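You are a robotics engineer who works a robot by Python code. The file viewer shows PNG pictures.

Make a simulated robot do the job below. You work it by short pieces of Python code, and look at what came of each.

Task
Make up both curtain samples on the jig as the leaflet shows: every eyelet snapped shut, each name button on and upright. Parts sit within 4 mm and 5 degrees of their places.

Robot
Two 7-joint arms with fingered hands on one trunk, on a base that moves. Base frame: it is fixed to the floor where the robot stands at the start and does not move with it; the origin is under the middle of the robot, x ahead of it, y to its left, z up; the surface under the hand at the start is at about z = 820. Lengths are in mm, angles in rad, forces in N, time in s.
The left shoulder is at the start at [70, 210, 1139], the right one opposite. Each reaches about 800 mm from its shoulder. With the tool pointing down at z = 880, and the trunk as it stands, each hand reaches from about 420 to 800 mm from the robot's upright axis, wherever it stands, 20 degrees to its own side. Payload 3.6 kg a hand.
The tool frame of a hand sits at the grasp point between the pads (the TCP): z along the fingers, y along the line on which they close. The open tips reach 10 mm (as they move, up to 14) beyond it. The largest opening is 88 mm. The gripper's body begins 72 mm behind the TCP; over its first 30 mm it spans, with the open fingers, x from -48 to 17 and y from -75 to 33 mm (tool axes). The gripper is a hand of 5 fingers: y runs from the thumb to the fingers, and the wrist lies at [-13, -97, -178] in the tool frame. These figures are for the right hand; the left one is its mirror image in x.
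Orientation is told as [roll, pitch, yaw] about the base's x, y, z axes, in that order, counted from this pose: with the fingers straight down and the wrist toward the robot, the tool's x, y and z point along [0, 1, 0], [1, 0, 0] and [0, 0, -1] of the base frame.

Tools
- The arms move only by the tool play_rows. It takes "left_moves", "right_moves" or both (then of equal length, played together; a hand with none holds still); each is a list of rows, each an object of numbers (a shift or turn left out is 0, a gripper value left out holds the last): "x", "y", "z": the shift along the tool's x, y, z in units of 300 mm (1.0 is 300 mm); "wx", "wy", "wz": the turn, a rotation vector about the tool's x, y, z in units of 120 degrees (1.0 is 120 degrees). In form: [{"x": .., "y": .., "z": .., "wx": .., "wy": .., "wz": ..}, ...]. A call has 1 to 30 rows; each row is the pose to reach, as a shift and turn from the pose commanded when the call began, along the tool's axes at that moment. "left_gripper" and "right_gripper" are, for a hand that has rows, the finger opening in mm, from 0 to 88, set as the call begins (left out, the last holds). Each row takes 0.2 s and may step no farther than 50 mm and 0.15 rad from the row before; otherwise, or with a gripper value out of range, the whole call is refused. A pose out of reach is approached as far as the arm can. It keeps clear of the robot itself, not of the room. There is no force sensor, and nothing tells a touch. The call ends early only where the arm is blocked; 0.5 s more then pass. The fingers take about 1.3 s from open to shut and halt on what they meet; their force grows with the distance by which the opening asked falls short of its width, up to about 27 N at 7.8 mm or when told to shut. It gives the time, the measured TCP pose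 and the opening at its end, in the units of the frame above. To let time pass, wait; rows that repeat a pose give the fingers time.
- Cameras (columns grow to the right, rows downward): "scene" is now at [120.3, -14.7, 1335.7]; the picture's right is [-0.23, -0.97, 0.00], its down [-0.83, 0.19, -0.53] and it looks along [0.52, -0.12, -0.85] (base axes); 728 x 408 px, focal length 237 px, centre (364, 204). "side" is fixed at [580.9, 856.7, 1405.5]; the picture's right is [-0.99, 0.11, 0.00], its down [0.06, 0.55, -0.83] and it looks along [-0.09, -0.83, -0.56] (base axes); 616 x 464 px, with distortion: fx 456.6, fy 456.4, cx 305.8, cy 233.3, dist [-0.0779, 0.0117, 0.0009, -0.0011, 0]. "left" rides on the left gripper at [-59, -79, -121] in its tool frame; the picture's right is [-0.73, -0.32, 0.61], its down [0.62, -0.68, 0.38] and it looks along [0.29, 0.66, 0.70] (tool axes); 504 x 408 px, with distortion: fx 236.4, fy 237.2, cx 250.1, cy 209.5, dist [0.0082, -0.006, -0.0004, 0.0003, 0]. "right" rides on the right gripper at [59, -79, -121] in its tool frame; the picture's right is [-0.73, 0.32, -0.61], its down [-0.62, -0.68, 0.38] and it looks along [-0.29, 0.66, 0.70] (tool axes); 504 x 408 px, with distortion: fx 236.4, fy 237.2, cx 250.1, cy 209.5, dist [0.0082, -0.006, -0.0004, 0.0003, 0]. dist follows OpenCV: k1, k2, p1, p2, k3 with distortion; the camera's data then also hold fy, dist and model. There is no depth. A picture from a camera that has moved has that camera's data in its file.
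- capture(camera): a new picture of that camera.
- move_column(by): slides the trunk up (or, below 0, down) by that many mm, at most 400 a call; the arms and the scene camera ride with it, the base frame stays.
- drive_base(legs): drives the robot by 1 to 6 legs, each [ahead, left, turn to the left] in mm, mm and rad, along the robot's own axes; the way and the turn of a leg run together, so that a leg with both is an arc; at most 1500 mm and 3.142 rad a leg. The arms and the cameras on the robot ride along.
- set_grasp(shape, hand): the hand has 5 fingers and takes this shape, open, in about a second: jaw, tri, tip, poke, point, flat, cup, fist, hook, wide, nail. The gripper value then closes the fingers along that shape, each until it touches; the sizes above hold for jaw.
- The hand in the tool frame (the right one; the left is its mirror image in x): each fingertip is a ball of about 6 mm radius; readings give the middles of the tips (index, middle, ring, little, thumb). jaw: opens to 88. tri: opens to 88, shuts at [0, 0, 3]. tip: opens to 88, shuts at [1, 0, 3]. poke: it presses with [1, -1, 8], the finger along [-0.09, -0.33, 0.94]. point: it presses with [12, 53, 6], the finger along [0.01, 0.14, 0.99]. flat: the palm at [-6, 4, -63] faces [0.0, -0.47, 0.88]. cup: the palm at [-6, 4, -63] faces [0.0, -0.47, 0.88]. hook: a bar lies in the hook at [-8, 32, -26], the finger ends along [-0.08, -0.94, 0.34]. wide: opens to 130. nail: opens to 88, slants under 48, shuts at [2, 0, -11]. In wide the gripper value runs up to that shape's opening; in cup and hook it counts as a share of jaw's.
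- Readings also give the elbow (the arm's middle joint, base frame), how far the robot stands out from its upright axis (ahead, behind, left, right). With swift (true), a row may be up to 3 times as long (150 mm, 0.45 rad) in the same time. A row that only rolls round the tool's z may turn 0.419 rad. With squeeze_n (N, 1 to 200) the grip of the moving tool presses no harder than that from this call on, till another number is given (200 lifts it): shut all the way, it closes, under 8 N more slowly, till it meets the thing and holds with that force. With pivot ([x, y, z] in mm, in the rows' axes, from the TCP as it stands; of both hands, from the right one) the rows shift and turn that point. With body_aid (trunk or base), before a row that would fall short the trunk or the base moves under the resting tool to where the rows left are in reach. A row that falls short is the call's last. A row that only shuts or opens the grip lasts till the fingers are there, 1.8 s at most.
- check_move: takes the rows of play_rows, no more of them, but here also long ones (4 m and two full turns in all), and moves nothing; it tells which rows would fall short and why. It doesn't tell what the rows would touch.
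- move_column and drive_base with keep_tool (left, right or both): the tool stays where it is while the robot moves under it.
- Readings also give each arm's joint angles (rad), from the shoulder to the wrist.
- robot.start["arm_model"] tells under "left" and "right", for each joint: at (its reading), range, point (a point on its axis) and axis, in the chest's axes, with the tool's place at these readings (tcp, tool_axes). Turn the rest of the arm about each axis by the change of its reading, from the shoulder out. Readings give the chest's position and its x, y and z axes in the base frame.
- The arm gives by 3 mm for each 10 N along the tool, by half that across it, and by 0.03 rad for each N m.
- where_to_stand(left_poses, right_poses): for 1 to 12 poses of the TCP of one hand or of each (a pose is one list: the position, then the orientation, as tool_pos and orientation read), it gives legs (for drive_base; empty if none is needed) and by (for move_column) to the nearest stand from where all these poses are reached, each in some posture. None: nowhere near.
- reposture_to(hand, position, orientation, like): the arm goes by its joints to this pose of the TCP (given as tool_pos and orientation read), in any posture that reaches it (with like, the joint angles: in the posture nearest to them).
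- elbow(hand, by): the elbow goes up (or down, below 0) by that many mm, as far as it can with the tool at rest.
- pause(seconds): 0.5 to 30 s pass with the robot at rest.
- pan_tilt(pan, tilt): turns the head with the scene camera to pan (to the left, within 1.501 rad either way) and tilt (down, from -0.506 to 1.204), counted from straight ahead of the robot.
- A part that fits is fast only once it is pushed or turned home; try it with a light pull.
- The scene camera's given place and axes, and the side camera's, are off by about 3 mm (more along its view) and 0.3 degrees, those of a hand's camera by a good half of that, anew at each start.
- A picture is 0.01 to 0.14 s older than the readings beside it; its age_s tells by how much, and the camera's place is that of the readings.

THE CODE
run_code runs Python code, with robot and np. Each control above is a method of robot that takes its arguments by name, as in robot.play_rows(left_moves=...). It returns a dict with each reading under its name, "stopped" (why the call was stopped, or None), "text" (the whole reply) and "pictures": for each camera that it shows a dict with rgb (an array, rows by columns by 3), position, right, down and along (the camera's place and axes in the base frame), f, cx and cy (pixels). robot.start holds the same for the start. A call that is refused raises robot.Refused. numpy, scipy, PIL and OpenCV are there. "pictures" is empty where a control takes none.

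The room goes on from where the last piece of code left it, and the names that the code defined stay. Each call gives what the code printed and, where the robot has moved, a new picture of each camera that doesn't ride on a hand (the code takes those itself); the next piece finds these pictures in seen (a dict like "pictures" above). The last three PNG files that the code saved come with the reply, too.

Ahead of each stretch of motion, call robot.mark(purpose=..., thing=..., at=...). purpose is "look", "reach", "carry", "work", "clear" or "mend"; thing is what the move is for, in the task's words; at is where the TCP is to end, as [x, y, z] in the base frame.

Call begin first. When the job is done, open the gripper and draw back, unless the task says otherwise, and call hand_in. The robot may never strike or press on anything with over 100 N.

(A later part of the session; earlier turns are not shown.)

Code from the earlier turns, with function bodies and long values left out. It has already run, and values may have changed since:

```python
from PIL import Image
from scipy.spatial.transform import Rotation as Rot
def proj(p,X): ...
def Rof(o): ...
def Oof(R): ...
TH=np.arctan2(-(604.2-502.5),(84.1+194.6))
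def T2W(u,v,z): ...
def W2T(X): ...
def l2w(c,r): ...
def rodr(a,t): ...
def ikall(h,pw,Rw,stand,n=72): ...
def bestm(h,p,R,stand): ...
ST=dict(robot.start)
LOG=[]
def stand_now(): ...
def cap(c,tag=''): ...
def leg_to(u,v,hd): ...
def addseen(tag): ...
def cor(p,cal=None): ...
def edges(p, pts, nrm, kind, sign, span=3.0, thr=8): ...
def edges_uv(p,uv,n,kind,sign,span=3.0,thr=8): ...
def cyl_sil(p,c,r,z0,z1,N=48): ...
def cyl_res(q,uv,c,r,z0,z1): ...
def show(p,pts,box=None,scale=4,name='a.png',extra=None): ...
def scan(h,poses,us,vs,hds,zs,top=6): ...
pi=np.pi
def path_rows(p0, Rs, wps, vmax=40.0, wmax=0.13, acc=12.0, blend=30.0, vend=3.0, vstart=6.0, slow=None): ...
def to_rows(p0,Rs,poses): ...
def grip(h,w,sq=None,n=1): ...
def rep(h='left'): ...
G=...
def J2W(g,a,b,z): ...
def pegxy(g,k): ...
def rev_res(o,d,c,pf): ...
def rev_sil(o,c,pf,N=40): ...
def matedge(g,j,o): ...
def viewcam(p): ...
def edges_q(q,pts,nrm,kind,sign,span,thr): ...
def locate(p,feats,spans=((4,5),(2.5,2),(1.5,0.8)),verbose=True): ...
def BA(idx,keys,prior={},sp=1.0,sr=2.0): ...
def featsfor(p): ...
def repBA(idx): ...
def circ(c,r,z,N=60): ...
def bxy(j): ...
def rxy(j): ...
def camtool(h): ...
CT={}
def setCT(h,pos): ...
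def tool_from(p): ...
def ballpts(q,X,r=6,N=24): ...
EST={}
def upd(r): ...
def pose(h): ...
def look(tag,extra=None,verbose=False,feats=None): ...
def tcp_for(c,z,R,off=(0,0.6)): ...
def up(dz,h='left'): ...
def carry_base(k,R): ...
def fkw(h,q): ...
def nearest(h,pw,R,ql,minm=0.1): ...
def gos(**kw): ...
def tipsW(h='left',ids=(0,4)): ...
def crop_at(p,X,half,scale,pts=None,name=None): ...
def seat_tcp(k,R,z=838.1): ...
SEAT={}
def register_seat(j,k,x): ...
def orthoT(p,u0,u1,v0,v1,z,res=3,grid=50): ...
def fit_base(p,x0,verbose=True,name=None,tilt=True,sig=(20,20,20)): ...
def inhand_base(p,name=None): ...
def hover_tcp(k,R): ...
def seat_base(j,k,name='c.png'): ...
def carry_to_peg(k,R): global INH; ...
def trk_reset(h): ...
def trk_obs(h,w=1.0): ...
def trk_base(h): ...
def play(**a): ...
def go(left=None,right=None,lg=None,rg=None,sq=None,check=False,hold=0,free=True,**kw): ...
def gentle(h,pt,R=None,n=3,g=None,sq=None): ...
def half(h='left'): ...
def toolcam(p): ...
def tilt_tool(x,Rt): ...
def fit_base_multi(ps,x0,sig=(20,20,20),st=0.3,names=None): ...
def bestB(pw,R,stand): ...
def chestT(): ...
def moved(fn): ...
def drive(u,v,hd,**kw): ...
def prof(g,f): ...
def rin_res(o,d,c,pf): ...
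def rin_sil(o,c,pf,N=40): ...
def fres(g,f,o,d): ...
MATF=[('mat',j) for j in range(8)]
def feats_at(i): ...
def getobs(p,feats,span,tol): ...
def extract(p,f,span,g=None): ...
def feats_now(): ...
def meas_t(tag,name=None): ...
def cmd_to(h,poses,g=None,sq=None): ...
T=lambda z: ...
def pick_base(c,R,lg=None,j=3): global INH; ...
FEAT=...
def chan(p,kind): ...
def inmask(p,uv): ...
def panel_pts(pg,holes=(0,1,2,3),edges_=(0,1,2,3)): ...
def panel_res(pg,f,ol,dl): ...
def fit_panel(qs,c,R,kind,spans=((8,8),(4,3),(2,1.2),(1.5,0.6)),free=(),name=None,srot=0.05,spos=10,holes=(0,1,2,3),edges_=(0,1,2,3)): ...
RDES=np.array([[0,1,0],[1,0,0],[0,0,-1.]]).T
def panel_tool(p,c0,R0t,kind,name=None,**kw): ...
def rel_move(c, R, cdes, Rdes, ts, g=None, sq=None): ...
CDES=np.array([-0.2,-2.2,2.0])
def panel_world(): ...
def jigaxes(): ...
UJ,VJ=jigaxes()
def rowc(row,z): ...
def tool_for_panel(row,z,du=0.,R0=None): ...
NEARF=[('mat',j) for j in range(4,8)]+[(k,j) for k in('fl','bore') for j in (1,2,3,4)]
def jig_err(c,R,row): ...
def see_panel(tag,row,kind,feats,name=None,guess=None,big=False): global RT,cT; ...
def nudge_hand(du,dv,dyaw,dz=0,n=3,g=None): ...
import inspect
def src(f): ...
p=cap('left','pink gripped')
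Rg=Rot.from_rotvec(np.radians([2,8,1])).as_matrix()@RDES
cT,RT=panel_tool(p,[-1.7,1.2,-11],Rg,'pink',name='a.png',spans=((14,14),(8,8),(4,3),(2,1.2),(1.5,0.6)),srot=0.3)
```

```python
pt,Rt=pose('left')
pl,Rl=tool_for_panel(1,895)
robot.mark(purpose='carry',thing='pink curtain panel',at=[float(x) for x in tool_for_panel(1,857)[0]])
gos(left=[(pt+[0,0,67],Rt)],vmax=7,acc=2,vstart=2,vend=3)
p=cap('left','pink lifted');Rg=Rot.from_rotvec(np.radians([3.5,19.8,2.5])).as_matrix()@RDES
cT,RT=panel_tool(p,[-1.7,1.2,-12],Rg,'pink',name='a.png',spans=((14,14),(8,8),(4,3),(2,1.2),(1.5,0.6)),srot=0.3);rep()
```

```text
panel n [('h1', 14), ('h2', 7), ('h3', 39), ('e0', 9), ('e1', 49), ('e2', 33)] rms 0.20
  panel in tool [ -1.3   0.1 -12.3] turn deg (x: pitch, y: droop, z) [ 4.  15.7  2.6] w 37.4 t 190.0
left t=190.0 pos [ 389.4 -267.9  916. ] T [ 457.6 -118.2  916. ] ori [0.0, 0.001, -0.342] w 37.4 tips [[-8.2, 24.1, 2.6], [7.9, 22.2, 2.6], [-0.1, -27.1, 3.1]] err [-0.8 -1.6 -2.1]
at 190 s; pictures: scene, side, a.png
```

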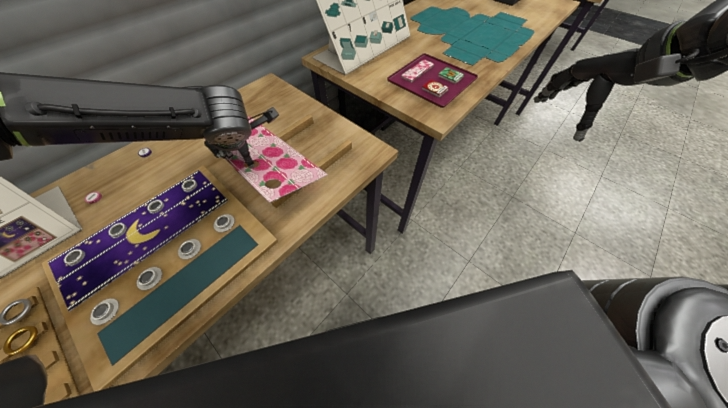

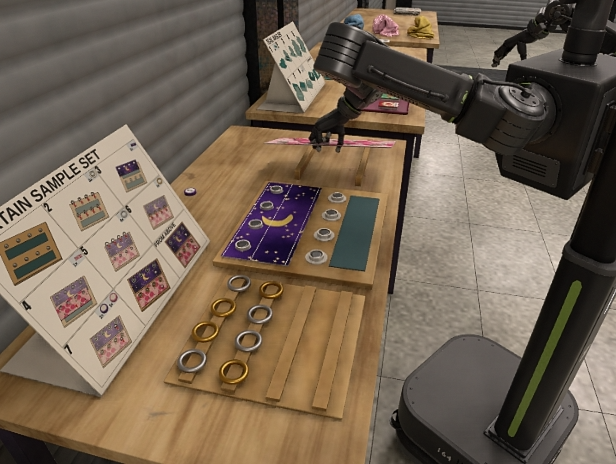

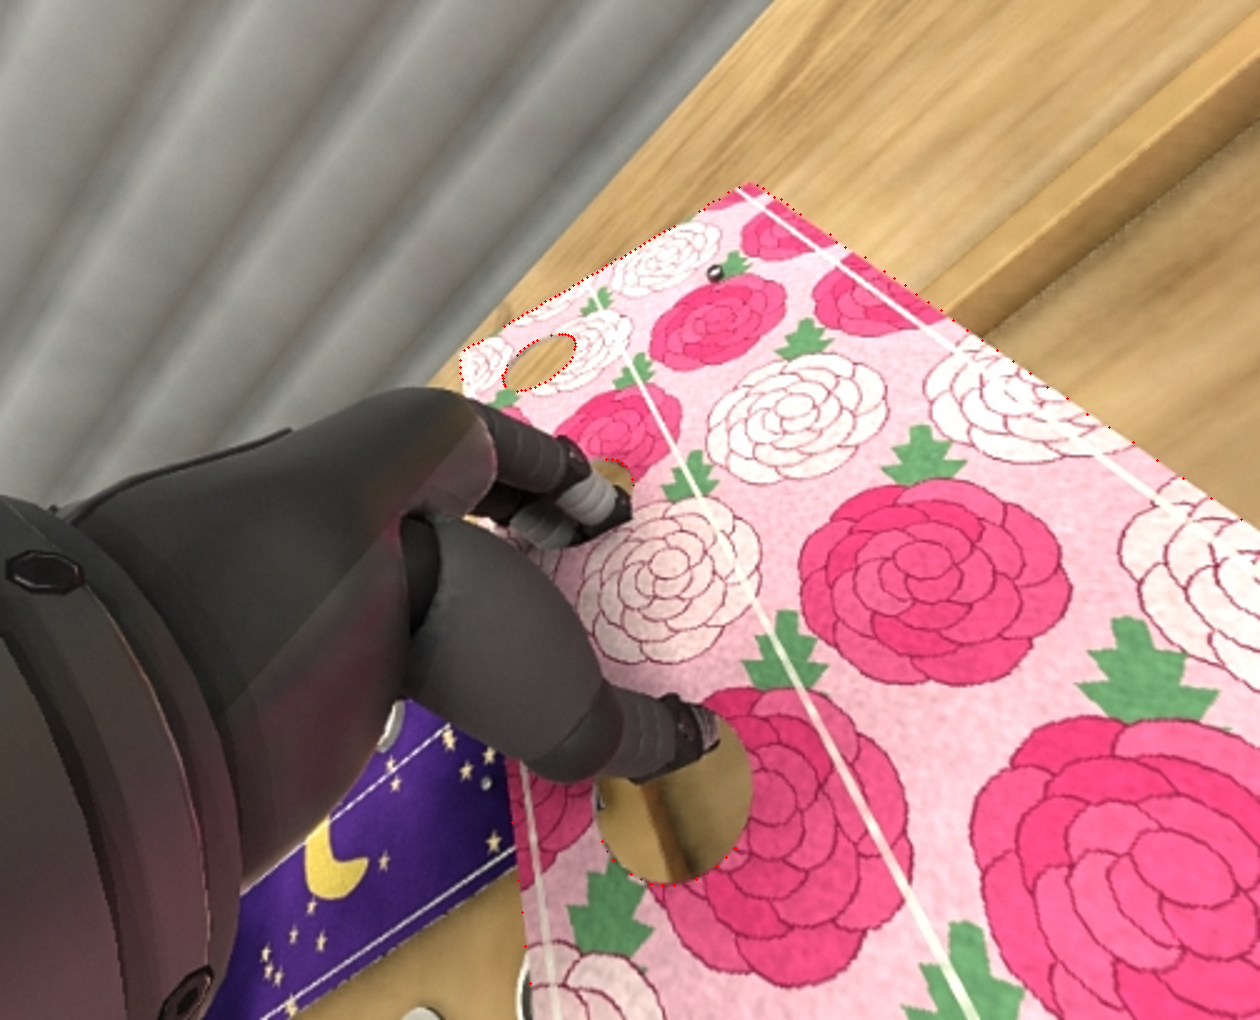

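```python
print(sorted(FEAT));print(NEARF);print(MATF);print(G)
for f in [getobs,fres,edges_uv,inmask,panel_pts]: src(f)
pt,Rt=tool_for_panel(1,895);print(W2T(pt),Oof(Rt))
p0,R0_=pose('left')
via=(T2W(435,10,925),Rof([0,0,TH-0.75]))
print(go(check=True,left=[via,(pt+[0,0,30],Rt),(pt,Rt)],vmax=30,wmax=0.11,blend=70,acc=6,vstart=3,vend=3)['text'][:400])
```

```text
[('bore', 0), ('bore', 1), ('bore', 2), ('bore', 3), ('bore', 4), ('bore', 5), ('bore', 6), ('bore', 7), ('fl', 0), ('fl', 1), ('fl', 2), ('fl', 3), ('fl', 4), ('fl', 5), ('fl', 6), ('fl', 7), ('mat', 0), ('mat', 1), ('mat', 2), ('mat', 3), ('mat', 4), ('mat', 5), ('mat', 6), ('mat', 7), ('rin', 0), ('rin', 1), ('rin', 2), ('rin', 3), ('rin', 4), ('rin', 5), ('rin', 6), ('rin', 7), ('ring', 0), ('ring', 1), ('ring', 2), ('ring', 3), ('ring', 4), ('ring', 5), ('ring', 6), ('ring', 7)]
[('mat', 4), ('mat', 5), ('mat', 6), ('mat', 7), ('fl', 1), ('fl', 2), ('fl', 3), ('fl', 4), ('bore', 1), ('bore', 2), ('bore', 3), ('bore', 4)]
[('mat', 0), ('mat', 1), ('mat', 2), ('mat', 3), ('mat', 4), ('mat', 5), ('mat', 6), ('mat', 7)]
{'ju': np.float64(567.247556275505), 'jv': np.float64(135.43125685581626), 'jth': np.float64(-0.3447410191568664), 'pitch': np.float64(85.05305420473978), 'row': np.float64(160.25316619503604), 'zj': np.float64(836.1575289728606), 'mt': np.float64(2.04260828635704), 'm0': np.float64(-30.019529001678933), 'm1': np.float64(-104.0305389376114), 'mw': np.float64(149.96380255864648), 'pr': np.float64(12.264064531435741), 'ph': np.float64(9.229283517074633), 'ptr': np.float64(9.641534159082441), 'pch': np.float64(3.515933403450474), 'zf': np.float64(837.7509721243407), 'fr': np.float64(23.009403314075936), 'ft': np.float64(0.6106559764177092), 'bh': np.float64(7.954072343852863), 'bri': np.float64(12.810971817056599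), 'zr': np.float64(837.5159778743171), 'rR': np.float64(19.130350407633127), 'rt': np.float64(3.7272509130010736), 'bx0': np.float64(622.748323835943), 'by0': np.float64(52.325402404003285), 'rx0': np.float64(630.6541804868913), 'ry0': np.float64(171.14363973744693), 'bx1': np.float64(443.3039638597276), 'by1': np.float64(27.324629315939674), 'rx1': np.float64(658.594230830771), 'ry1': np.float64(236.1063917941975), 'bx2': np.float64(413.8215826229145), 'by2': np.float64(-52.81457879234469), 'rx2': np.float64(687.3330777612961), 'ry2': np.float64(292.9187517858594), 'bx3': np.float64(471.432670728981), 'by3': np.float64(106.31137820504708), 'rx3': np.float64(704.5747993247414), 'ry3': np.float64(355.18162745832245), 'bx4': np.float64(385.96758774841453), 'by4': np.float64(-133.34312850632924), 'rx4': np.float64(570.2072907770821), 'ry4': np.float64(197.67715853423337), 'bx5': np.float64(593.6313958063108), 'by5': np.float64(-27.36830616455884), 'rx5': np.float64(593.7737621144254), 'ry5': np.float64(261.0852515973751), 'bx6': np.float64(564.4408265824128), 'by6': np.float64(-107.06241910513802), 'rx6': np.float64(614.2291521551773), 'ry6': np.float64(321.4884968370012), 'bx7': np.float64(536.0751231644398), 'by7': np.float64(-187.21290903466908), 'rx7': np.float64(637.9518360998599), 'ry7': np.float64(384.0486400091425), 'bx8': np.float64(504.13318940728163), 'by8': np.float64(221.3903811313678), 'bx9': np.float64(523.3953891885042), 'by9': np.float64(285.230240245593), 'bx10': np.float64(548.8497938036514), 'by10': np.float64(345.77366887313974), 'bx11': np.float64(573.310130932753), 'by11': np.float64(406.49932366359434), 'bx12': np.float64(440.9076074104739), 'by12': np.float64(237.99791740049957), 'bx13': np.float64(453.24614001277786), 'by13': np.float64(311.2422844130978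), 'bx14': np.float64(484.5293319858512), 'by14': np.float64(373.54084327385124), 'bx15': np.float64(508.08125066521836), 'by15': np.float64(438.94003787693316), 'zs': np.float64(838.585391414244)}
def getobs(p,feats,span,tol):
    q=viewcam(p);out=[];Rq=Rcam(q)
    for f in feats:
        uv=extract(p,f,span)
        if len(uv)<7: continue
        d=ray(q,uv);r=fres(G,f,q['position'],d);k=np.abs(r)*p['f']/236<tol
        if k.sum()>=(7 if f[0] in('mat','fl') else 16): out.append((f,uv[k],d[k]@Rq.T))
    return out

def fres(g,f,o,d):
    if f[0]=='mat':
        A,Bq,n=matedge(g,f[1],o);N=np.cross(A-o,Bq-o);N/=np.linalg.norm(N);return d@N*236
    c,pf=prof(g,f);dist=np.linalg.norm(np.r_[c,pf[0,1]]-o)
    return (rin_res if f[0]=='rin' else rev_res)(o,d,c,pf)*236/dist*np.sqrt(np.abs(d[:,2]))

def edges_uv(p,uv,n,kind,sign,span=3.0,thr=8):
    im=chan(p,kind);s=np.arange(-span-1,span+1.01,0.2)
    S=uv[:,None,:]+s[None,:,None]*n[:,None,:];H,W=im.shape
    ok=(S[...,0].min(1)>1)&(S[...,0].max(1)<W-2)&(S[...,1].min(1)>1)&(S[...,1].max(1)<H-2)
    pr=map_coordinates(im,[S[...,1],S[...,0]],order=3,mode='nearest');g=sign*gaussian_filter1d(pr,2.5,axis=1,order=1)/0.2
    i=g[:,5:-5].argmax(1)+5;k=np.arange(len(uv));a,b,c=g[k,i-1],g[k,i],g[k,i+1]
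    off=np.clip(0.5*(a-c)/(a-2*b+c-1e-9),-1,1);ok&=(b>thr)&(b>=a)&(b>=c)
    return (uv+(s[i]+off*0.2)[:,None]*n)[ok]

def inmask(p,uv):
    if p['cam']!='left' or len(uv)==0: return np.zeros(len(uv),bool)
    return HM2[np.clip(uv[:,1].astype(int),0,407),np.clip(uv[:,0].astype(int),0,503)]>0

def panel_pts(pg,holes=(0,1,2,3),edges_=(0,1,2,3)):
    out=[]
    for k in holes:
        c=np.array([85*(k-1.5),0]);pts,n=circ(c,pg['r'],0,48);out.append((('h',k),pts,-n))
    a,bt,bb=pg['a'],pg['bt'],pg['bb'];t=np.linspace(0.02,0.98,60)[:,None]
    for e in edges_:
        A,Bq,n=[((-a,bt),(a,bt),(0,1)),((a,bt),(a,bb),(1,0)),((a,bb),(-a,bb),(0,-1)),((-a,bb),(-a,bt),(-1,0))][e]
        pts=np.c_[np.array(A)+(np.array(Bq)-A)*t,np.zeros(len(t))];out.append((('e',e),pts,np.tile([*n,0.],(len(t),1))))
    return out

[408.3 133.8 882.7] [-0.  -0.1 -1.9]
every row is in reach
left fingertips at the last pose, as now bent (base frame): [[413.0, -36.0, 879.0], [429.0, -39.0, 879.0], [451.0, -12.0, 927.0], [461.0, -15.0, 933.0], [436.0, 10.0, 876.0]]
at 190 s; pictures: scene, side
```

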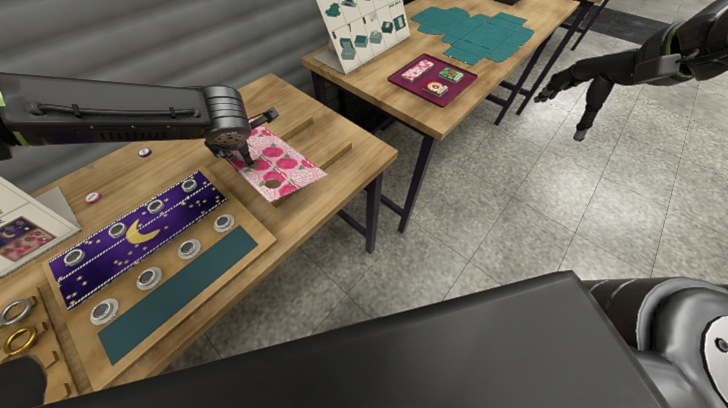

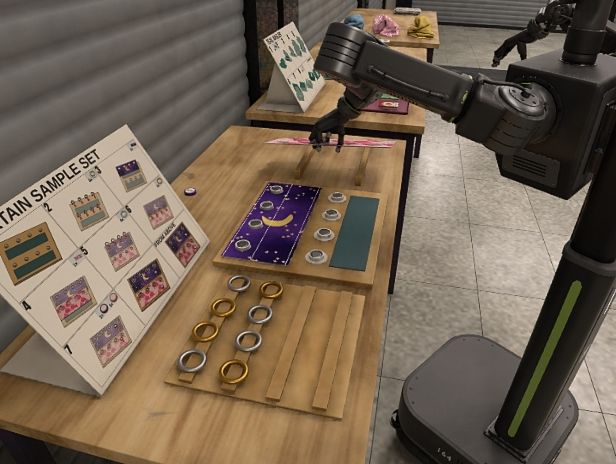

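```python
gos(left=[via,(pt+[0,0,30],Rt),(pt,Rt)],vmax=30,wmax=0.11,blend=70,acc=6,vstart=3,vend=3)
rep()
p=cap('left','pink over');cT,RT=panel_tool(p,cT,RT,'pink',name='a.png',spans=((14,14),(8,8),(4,3),(2,1.2),(1.5,0.6)),srot=0.3)
pt_,Rt_=pose('left');jig_err(pt_+Rt_@cT,Rt_@RT,1);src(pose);print(SEAT)
```

```text
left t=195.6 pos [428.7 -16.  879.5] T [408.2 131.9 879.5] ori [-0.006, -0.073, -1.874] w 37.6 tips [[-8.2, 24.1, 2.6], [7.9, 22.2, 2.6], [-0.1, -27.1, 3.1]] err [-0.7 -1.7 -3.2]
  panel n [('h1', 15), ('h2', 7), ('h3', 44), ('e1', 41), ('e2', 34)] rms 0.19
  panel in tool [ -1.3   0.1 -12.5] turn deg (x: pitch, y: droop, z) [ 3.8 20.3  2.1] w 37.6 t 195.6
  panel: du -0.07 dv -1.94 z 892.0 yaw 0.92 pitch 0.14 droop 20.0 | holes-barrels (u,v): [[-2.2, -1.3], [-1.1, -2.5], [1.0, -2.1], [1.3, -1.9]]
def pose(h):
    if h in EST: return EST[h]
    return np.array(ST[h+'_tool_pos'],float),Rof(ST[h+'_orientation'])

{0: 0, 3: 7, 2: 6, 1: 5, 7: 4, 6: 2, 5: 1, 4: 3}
at 196 s; pictures: scene, side, a.png
```

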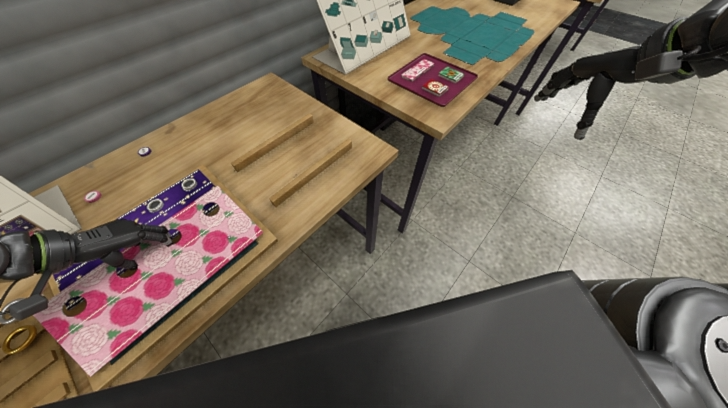

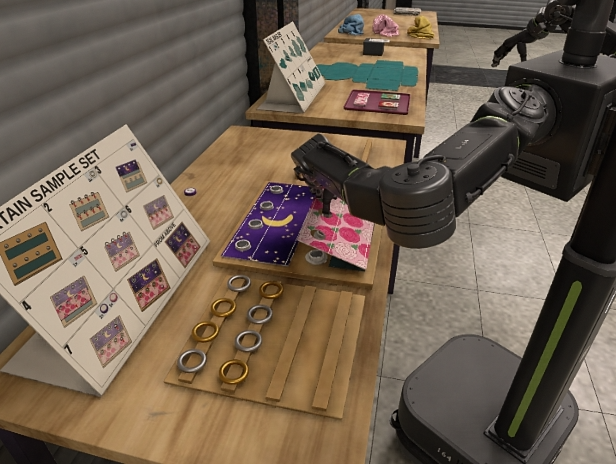

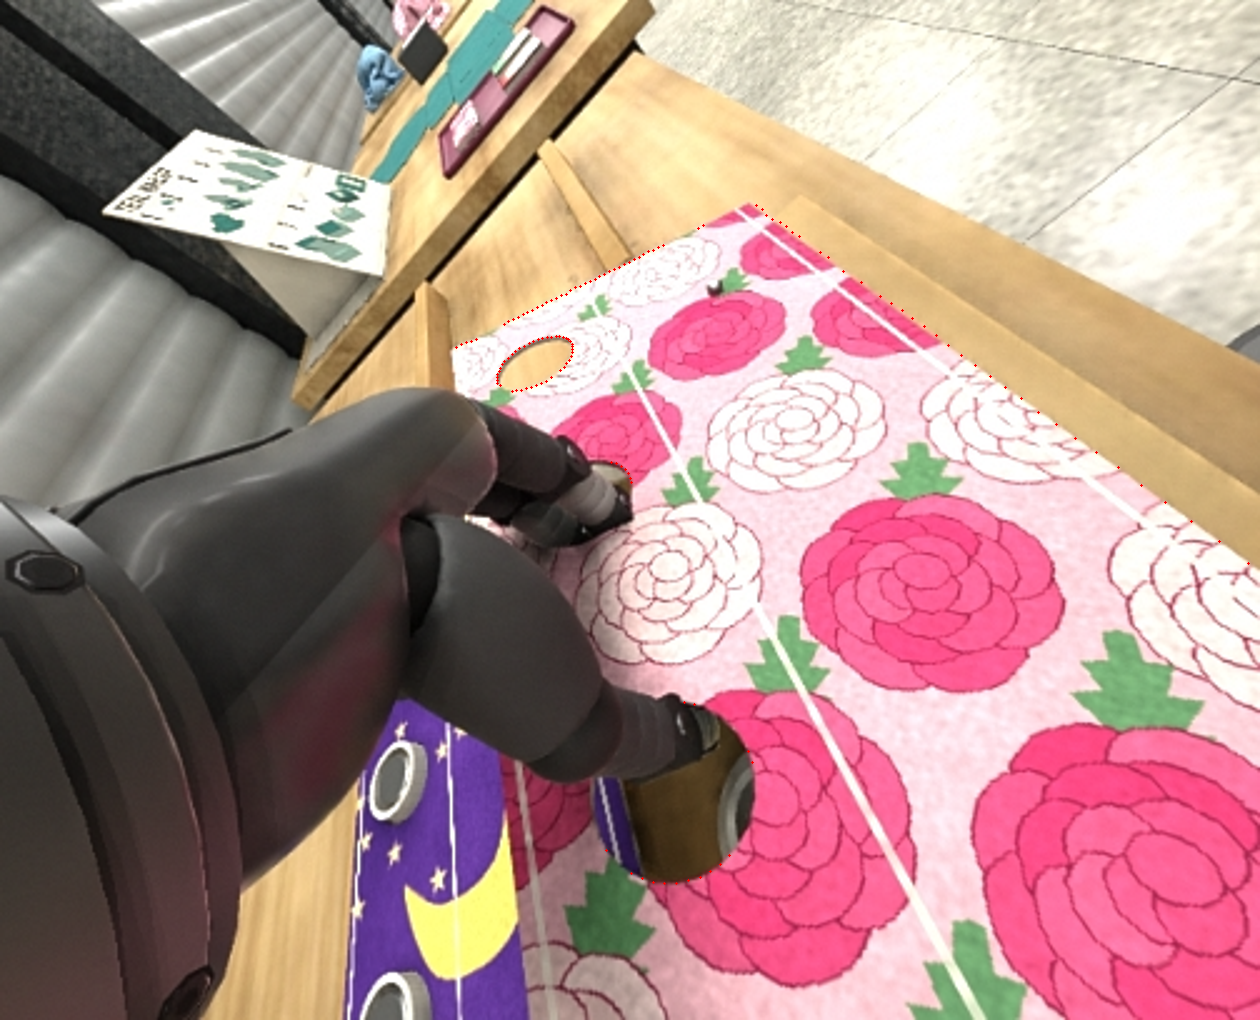

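```python
FARB=[('bore',SEAT[k]) for k in range(4)]
RINGF=[(a,j) for a in('ring','rin') for j in range(8)]
def ext_panel(c,R,row,kind,name=None):
    sc=cap('scene','chk');sd=cap('side','chk');sd['fix']=LOG[1]['fix']
    locate(sc,FARB+RINGF)
    out=[]
    for qs in ([viewcam(sd)],[viewcam(sc)],[viewcam(sc),viewcam(sd)]):
        try:
            c2,R2,_=fit_panel(qs,c,R,kind,spans=((3,4),(2,2),(1.5,1.2)),spos=3,srot=0.02,name=name if len(qs)==2 else None);jig_err(c2,R2,row);out.append((c2,R2))
        except Exception as e: print('fail',e)
    return out
o=ext_panel(pt_+Rt_@cT+[-0.1,0.9,2],Rt_@RT,1,'pink','b.png')
x=locate(p,FARB,spans=((3,3),(2,1.2),(1.5,0.6)));ptv,Rtv=tool_from(p);print([(f,len(uv)) for f,uv,d in p['ob']],ptv-pt_);jig_err(ptv+Rtv@cT,Rtv@RT,1)
```

```text
scene chk feats 5 dx [-0.8  0.5 -0.6  1.4  0.7 -2.3] rms px 0.31
  panel n [('h0', 48), ('h1', 37), ('h2', 17), ('e0', 9), ('e2', 32), ('e3', 60)] rms 0.18
  panel: du 0.31 dv -0.15 z 895.6 yaw 1.32 pitch 0.90 droop 20.2 | holes-barrels (u,v): [[-2.7, 0.4], [-1.0, -0.7], [1.7, -0.3], [2.6, -0.0]]
  panel n [('h0', 45), ('h1', 36), ('h2', 32), ('h3', 45), ('e0', 36), ('e1', 59), ('e2', 60), ('e3', 58)] rms 0.18
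  panel: du -2.49 dv -1.39 z 896.6 yaw 0.67 pitch 0.32 droop 20.5 | holes-barrels (u,v): [[-4.1, -0.8], [-3.3, -1.9], [-1.6, -1.5], [-1.6, -1.3]]
  panel n [('h0', 45), ('h1', 36), ('h2', 33), ('h3', 45), ('e0', 37), ('e1', 59), ('e2', 60), ('e3', 59), ('h0', 48), ('h1', 37), ('h2', 15), ('e0', 10), ('e2', 30), ('e3', 60)] rms 0.21
  panel: du -1.09 dv -0.75 z 894.8 yaw 0.66 pitch 0.29 droop 20.4 | holes-barrels (u,v): [[-2.6, -0.1], [-1.9, -1.3], [-0.2, -0.9], [-0.3, -0.7]]
left pink over feats 1 dx [ 0.1  0.4  1.4  0.1  1.8 -0.7] rms px 0.12
[(('bore', 6), 33)] [-0.4  2.3  3.3]
  panel: du -1.30 dv 0.08 z 895.3 yaw 0.95 pitch 0.17 droop 20.1 | holes-barrels (u,v): [[-3.5, 0.7], [-2.3, -0.5], [-0.2, -0.1], [0.2, 0.2]]
at 196 s; pictures: b.png
```

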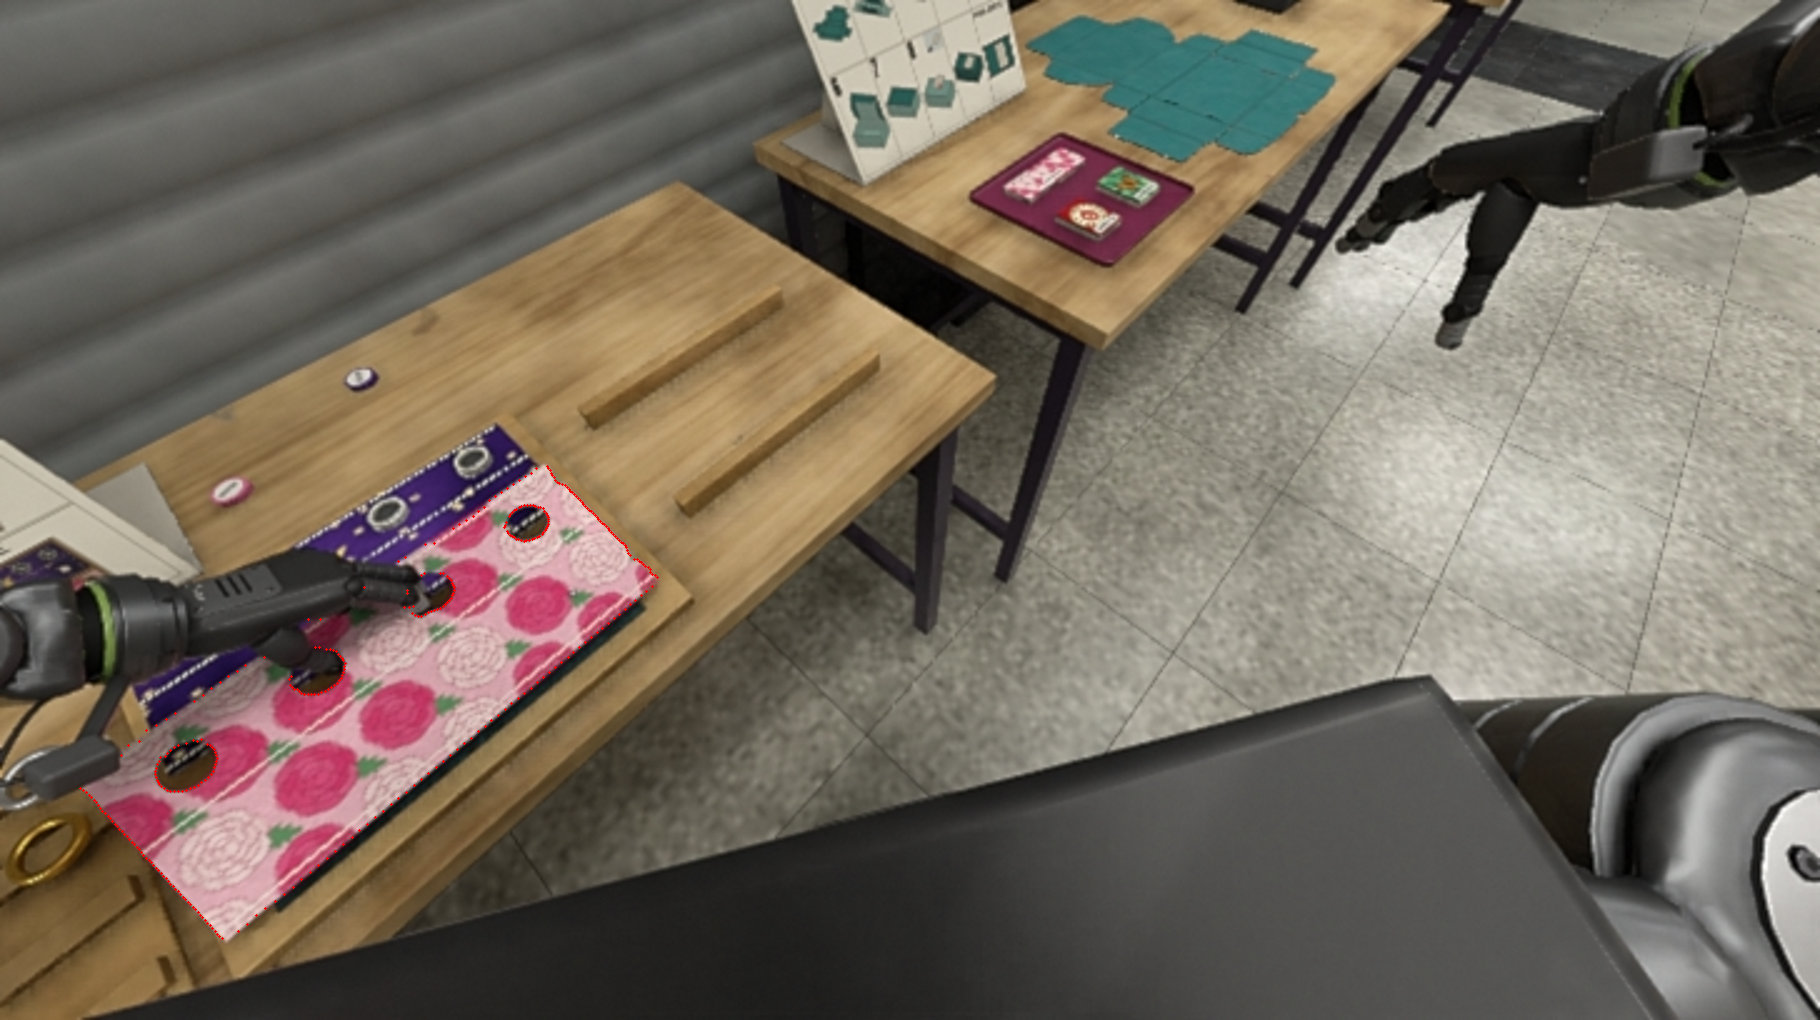

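```python
RBp=UJ*-1.0+VJ*1.4+np.array([0,0,2.8])
def est_rb(dyaw=-0.002):
    EST['left']=(np.array(ST['left_tool_pos'],float)+RBp,rodr([0,0,1],dyaw)@Rof(ST['left_orientation']))
def see2(tag,row,kind,guess=None,big=False,name='a.png'):
    global cT,RT
    p=cap('left',tag);sp=((8,8),(4,3),(2,1.2),(1.5,0.6));sp=((14,14),)+sp if big else sp
    c0,R0t=guess if guess is not None else (cT,RT)
    cT,RT=panel_tool(p,c0,R0t,kind,srot=0.3,name=name,spans=sp);est_rb();pt,Rt=pose('left');c,R=pt+Rt@cT,Rt@RT;jig_err(c,R,row);return p,c,R
est_rb()
pt,Rt=tool_for_panel(1,873,R0=pose('left')[1]);gentle('left',pt,Rt,n=5);rep()
p,c,R=see2('pink 873',1,'pink')
```

```text
left t=196.9 pos [428.5 -14.6 859.1] T [407.5 133.2 859.1] ori [-0.006, -0.071, -1.892] w 37.6 tips [[-8.2, 24.1, 2.6], [7.9, 22.2, 2.6], [-0.1, -27.1, 3.1]] err [-0.9 -0.4 -1.4]
  panel n [('h1', 21), ('h2', 8), ('h3', 43), ('e1', 41), ('e2', 32)] rms 0.18
  panel in tool [ -1.3   0.3 -12.6] turn deg (x: pitch, y: droop, z) [ 3.7 17.4  2. ] w 37.6 t 196.9
  panel: du -1.72 dv 0.58 z 874.5 yaw -0.21 pitch 0.12 droop 17.2 | holes-barrels (u,v): [[-1.3, 1.2], [-1.9, 0.1], [-1.5, 0.4], [-2.8, 0.6]]
at 197 s; pictures: scene, side, a.png
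```

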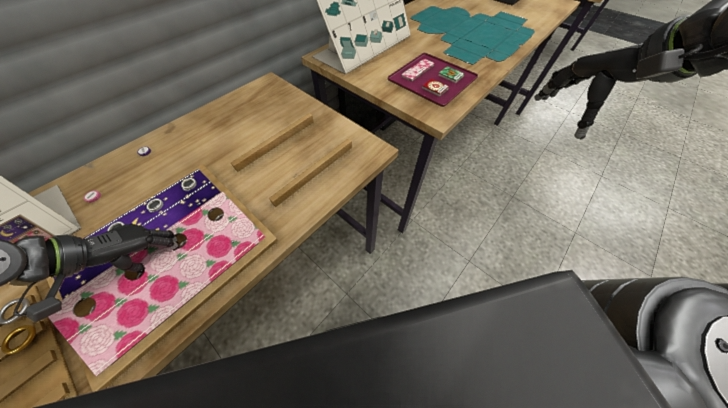

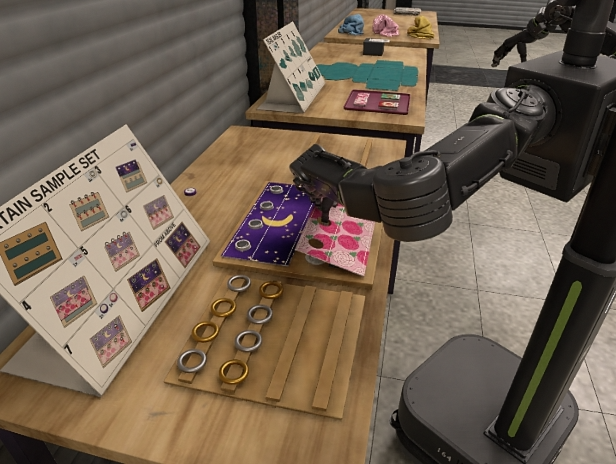

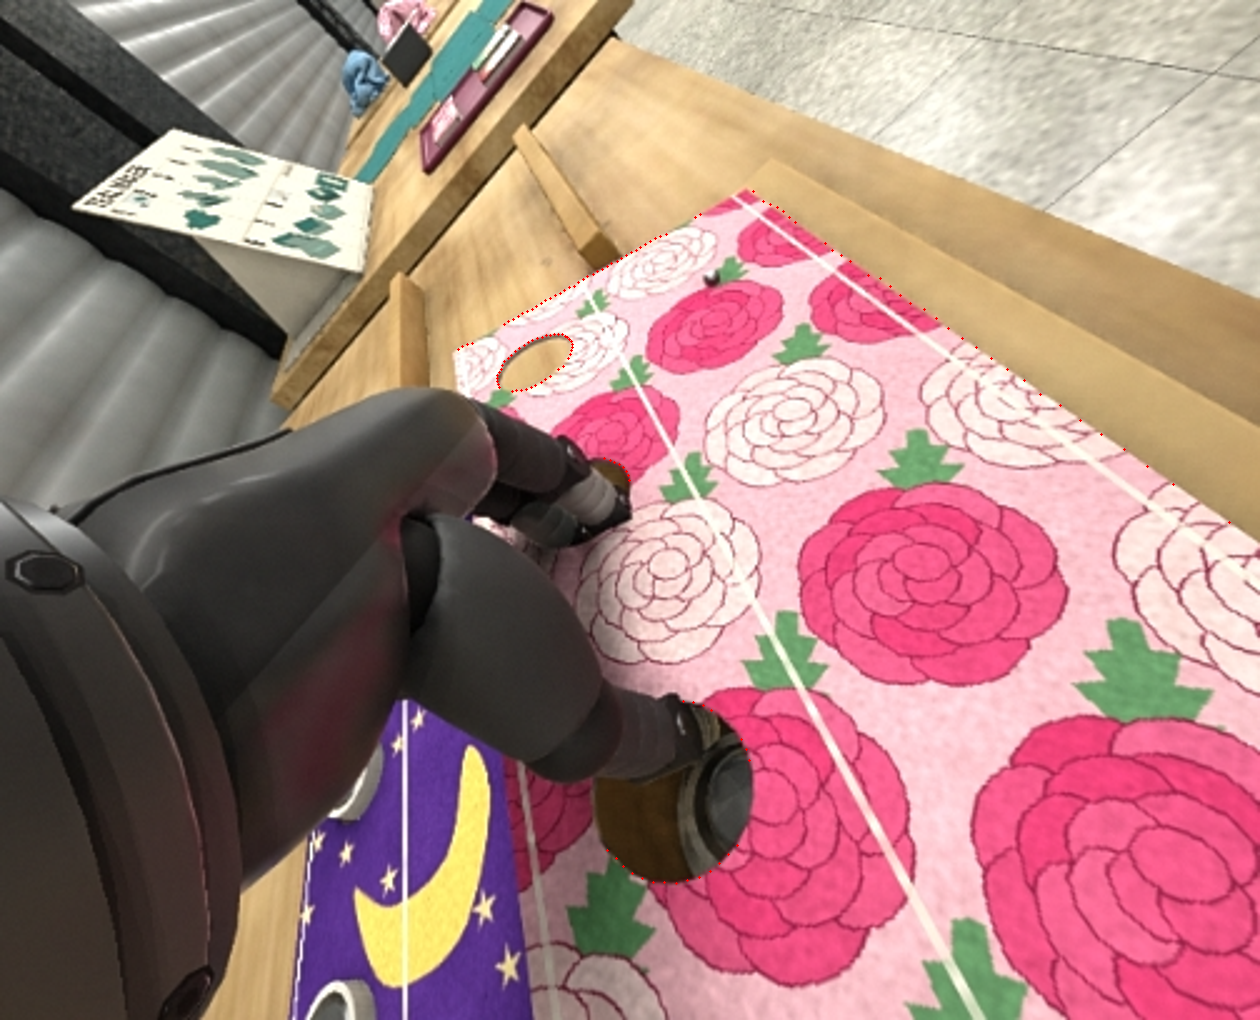

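```python
RLV=Rof([0,0,G['jth']-pi/2+0.008]);t=rowc(1,857.3)-UJ*1.2-RLV@np.array([-0.4,-0.8,0]);gentle('left',t,RLV,n=4,g=49);rep()
Rg=Rot.from_rotvec(np.radians([0,10,0])).as_matrix()@RDES
p,c,R=see2('pink low',1,'pink',guess=([-0.4,-0.8,-3],Rg),big=True)
o=ext_panel(c,R,1,'pink','b.png')
```

```text
left t=198.4 pos [427.  -17.7 854.7] T [407.2 129.7 854.7] ori [0.007, -0.004, -1.9] w 47.1 tips [[-8.4, 29.4, 2.8], [7.9, 26.3, 3.6], [0.3, -30.2, 2.9]] err [-0.5 -4.2 -2.6]
  panel n [('h1', 13), ('h3', 45), ('e0', 7), ('e1', 38), ('e2', 34)] rms 0.15
  panel in tool [ 3.3  1.6 -5.5] turn deg (x: pitch, y: droop, z) [-0.2 10.9  2.7] w 47.1 t 198.4
  panel: du 2.42 dv -5.01 z 863.1 yaw -1.89 pitch 0.17 droop 11.3 | holes-barrels (u,v): [[6.6, -4.5], [3.5, -5.6], [1.4, -5.1], [-2.4, -4.9]]
scene chk feats 7 dx [-1.5  0.4  0.6 -0.6  0.6 -0.4] rms px 0.28
  panel n [('h0', 48), ('h1', 41), ('h2', 24), ('h3', 8), ('e0', 23), ('e1', 18), ('e2', 40), ('e3', 60)] rms 0.20
  panel: du 4.97 dv -2.10 z 863.0 yaw -1.74 pitch -0.11 droop 10.9 | holes-barrels (u,v): [[8.8, -1.5], [6.0, -2.6], [4.0, -2.2], [0.5, -2.0]]
  panel n [('h0', 48), ('h1', 40), ('h2', 35), ('h3', 48), ('e0', 39), ('e1', 60), ('e2', 54), ('e3', 58)] rms 0.18
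  panel: du 2.98 dv -6.40 z 864.7 yaw -1.67 pitch 0.02 droop 11.4 | holes-barrels (u,v): [[6.6, -5.8], [3.9, -6.9], [2.1, -6.5], [-1.4, -6.3]]
  panel n [('h0', 48), ('h1', 40), ('h2', 35), ('h3', 48), ('e0', 39), ('e1', 60), ('e2', 57), ('e3', 58), ('h0', 48), ('h1', 40), ('h2', 23), ('h3', 11), ('e0', 22), ('e1', 16), ('e2', 41), ('e3', 60)] rms 0.22
  panel: du 4.96 dv -5.30 z 862.3 yaw -1.78 pitch 0.02 droop 11.7 | holes-barrels (u,v): [[8.8, -4.7], [6.0, -5.8], [4.0, -5.4], [0.4, -5.2]]
at 198 s; pictures: scene, side, a.png, b.png
```

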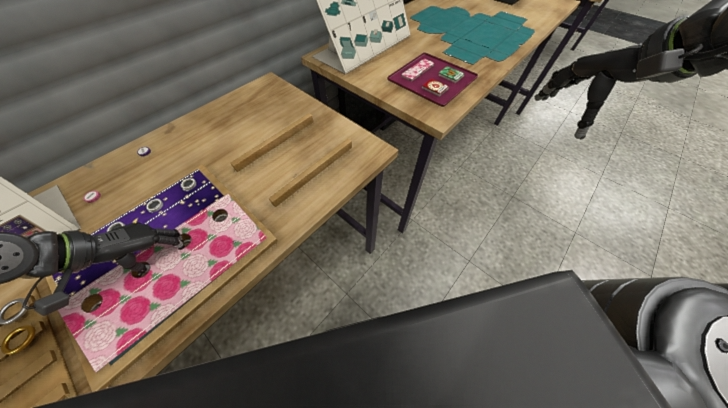

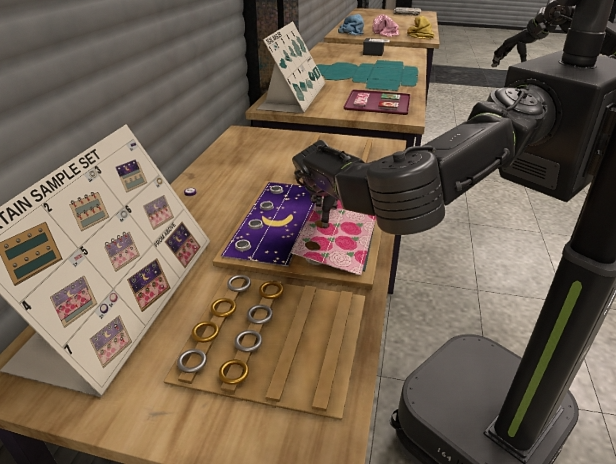

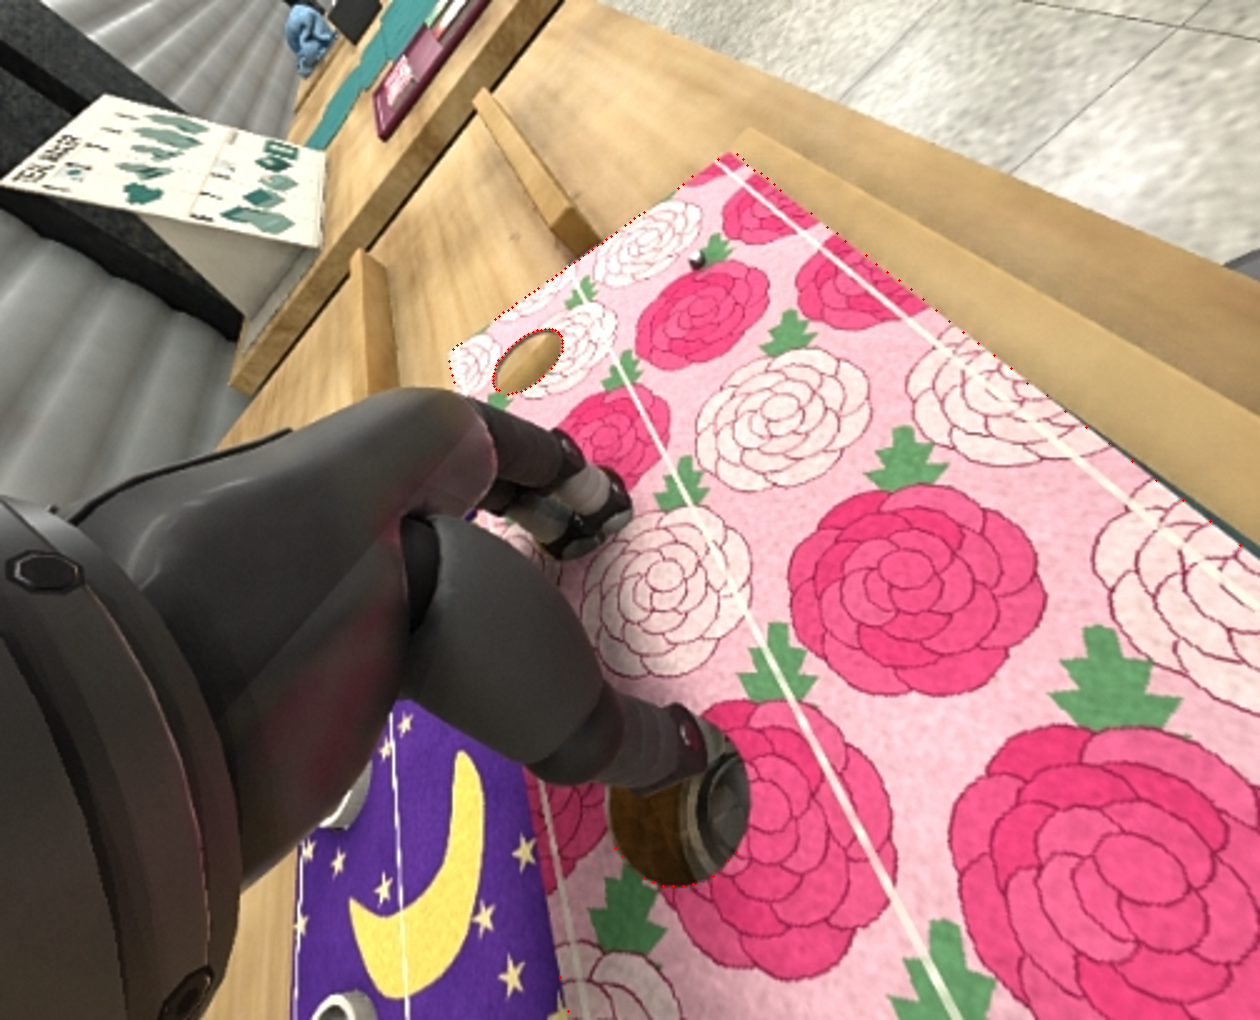

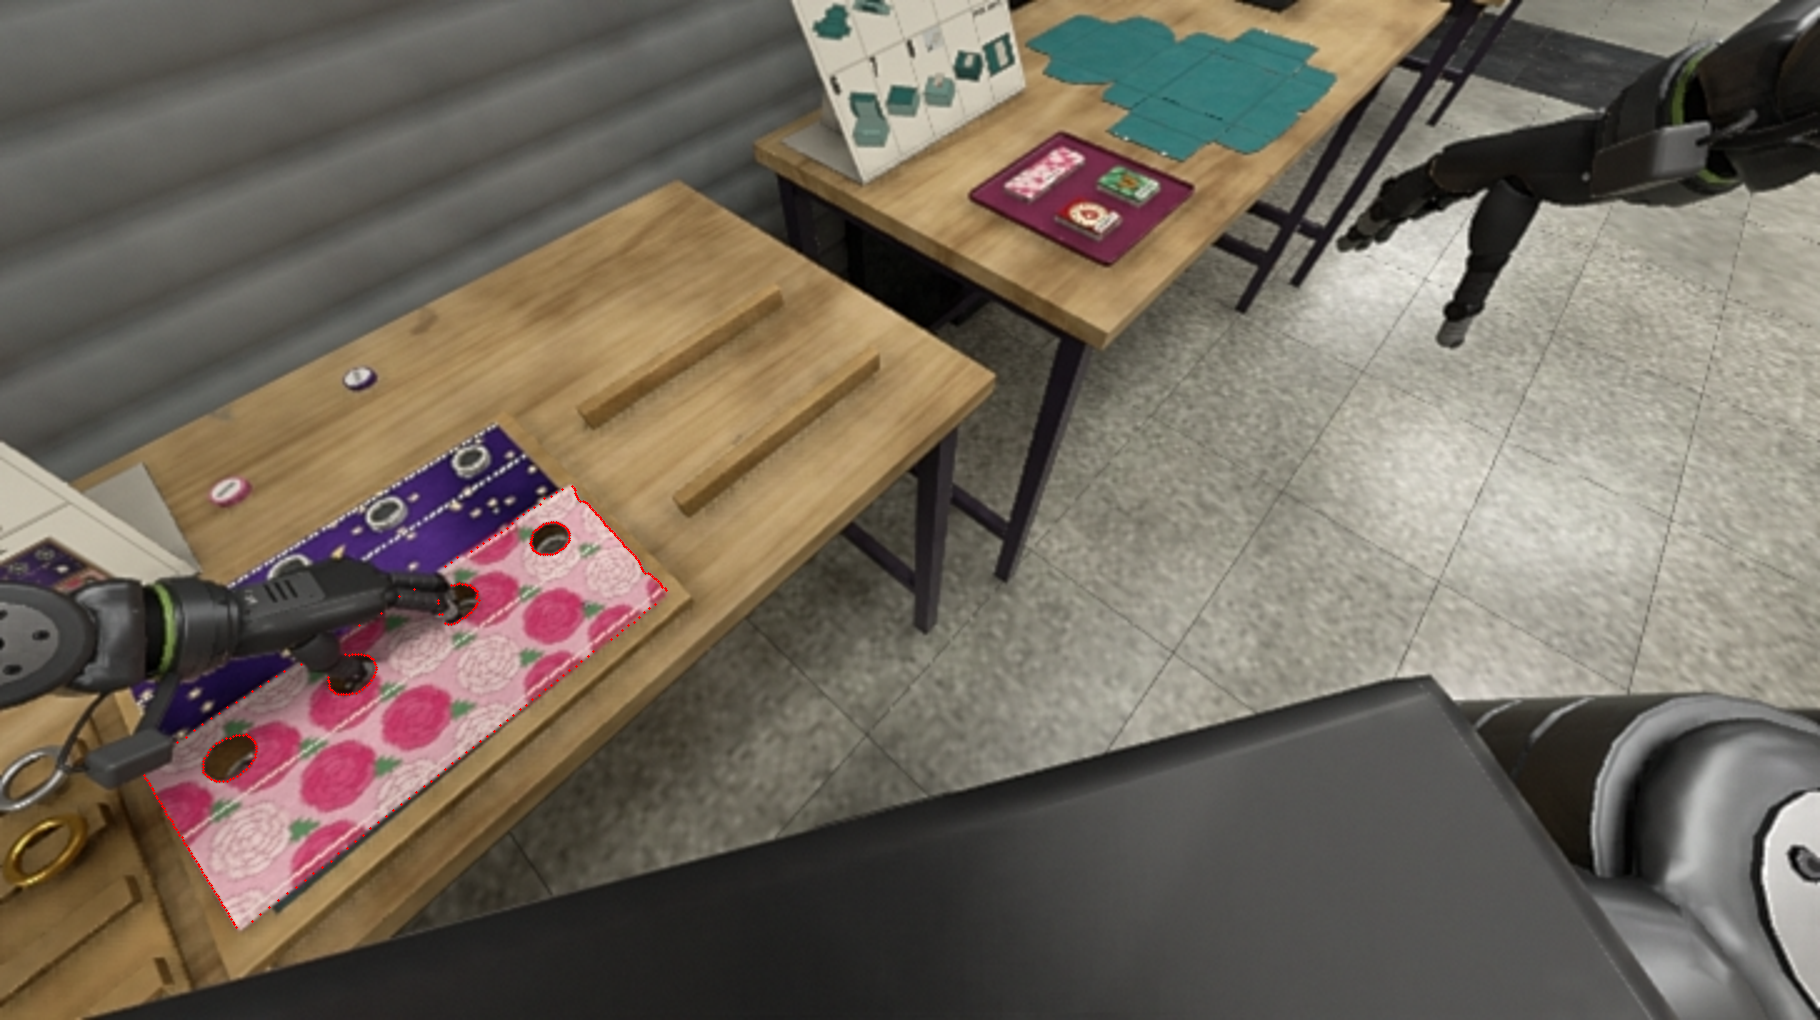

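```python
def setfix(p,pt,Rt):
    c,Rc=CT[p['cam']];p['fix']=(pt+Rt@c,(Rt@Rc.T).T)
est_rb();setfix(p,*pose('left'));print(tool_from(p)[0],pose('left')[0])
A=orthoT(LOG[112],380,620,-60,320,841,2.5);B=orthoT(p,380,620,-60,320,841,2.5)
Image.fromarray(np.vstack([A,B])).save('a.png')
pts=[]
for z,r_ in((846.6,12.8),(846.6,15.2),(838.6,23)):
    pts.append(circ(bxy(SEAT[5]),r_,z,60)[0])
q=viewcam(p);uv=proj(q,np.vstack(pts));show(p,uv,(220,270,330,380),9,'b.png');
```

```text
[426.5 -16.  857.5] [426.5 -16.  857.5]
at 198 s; pictures: a.png, b.png
```

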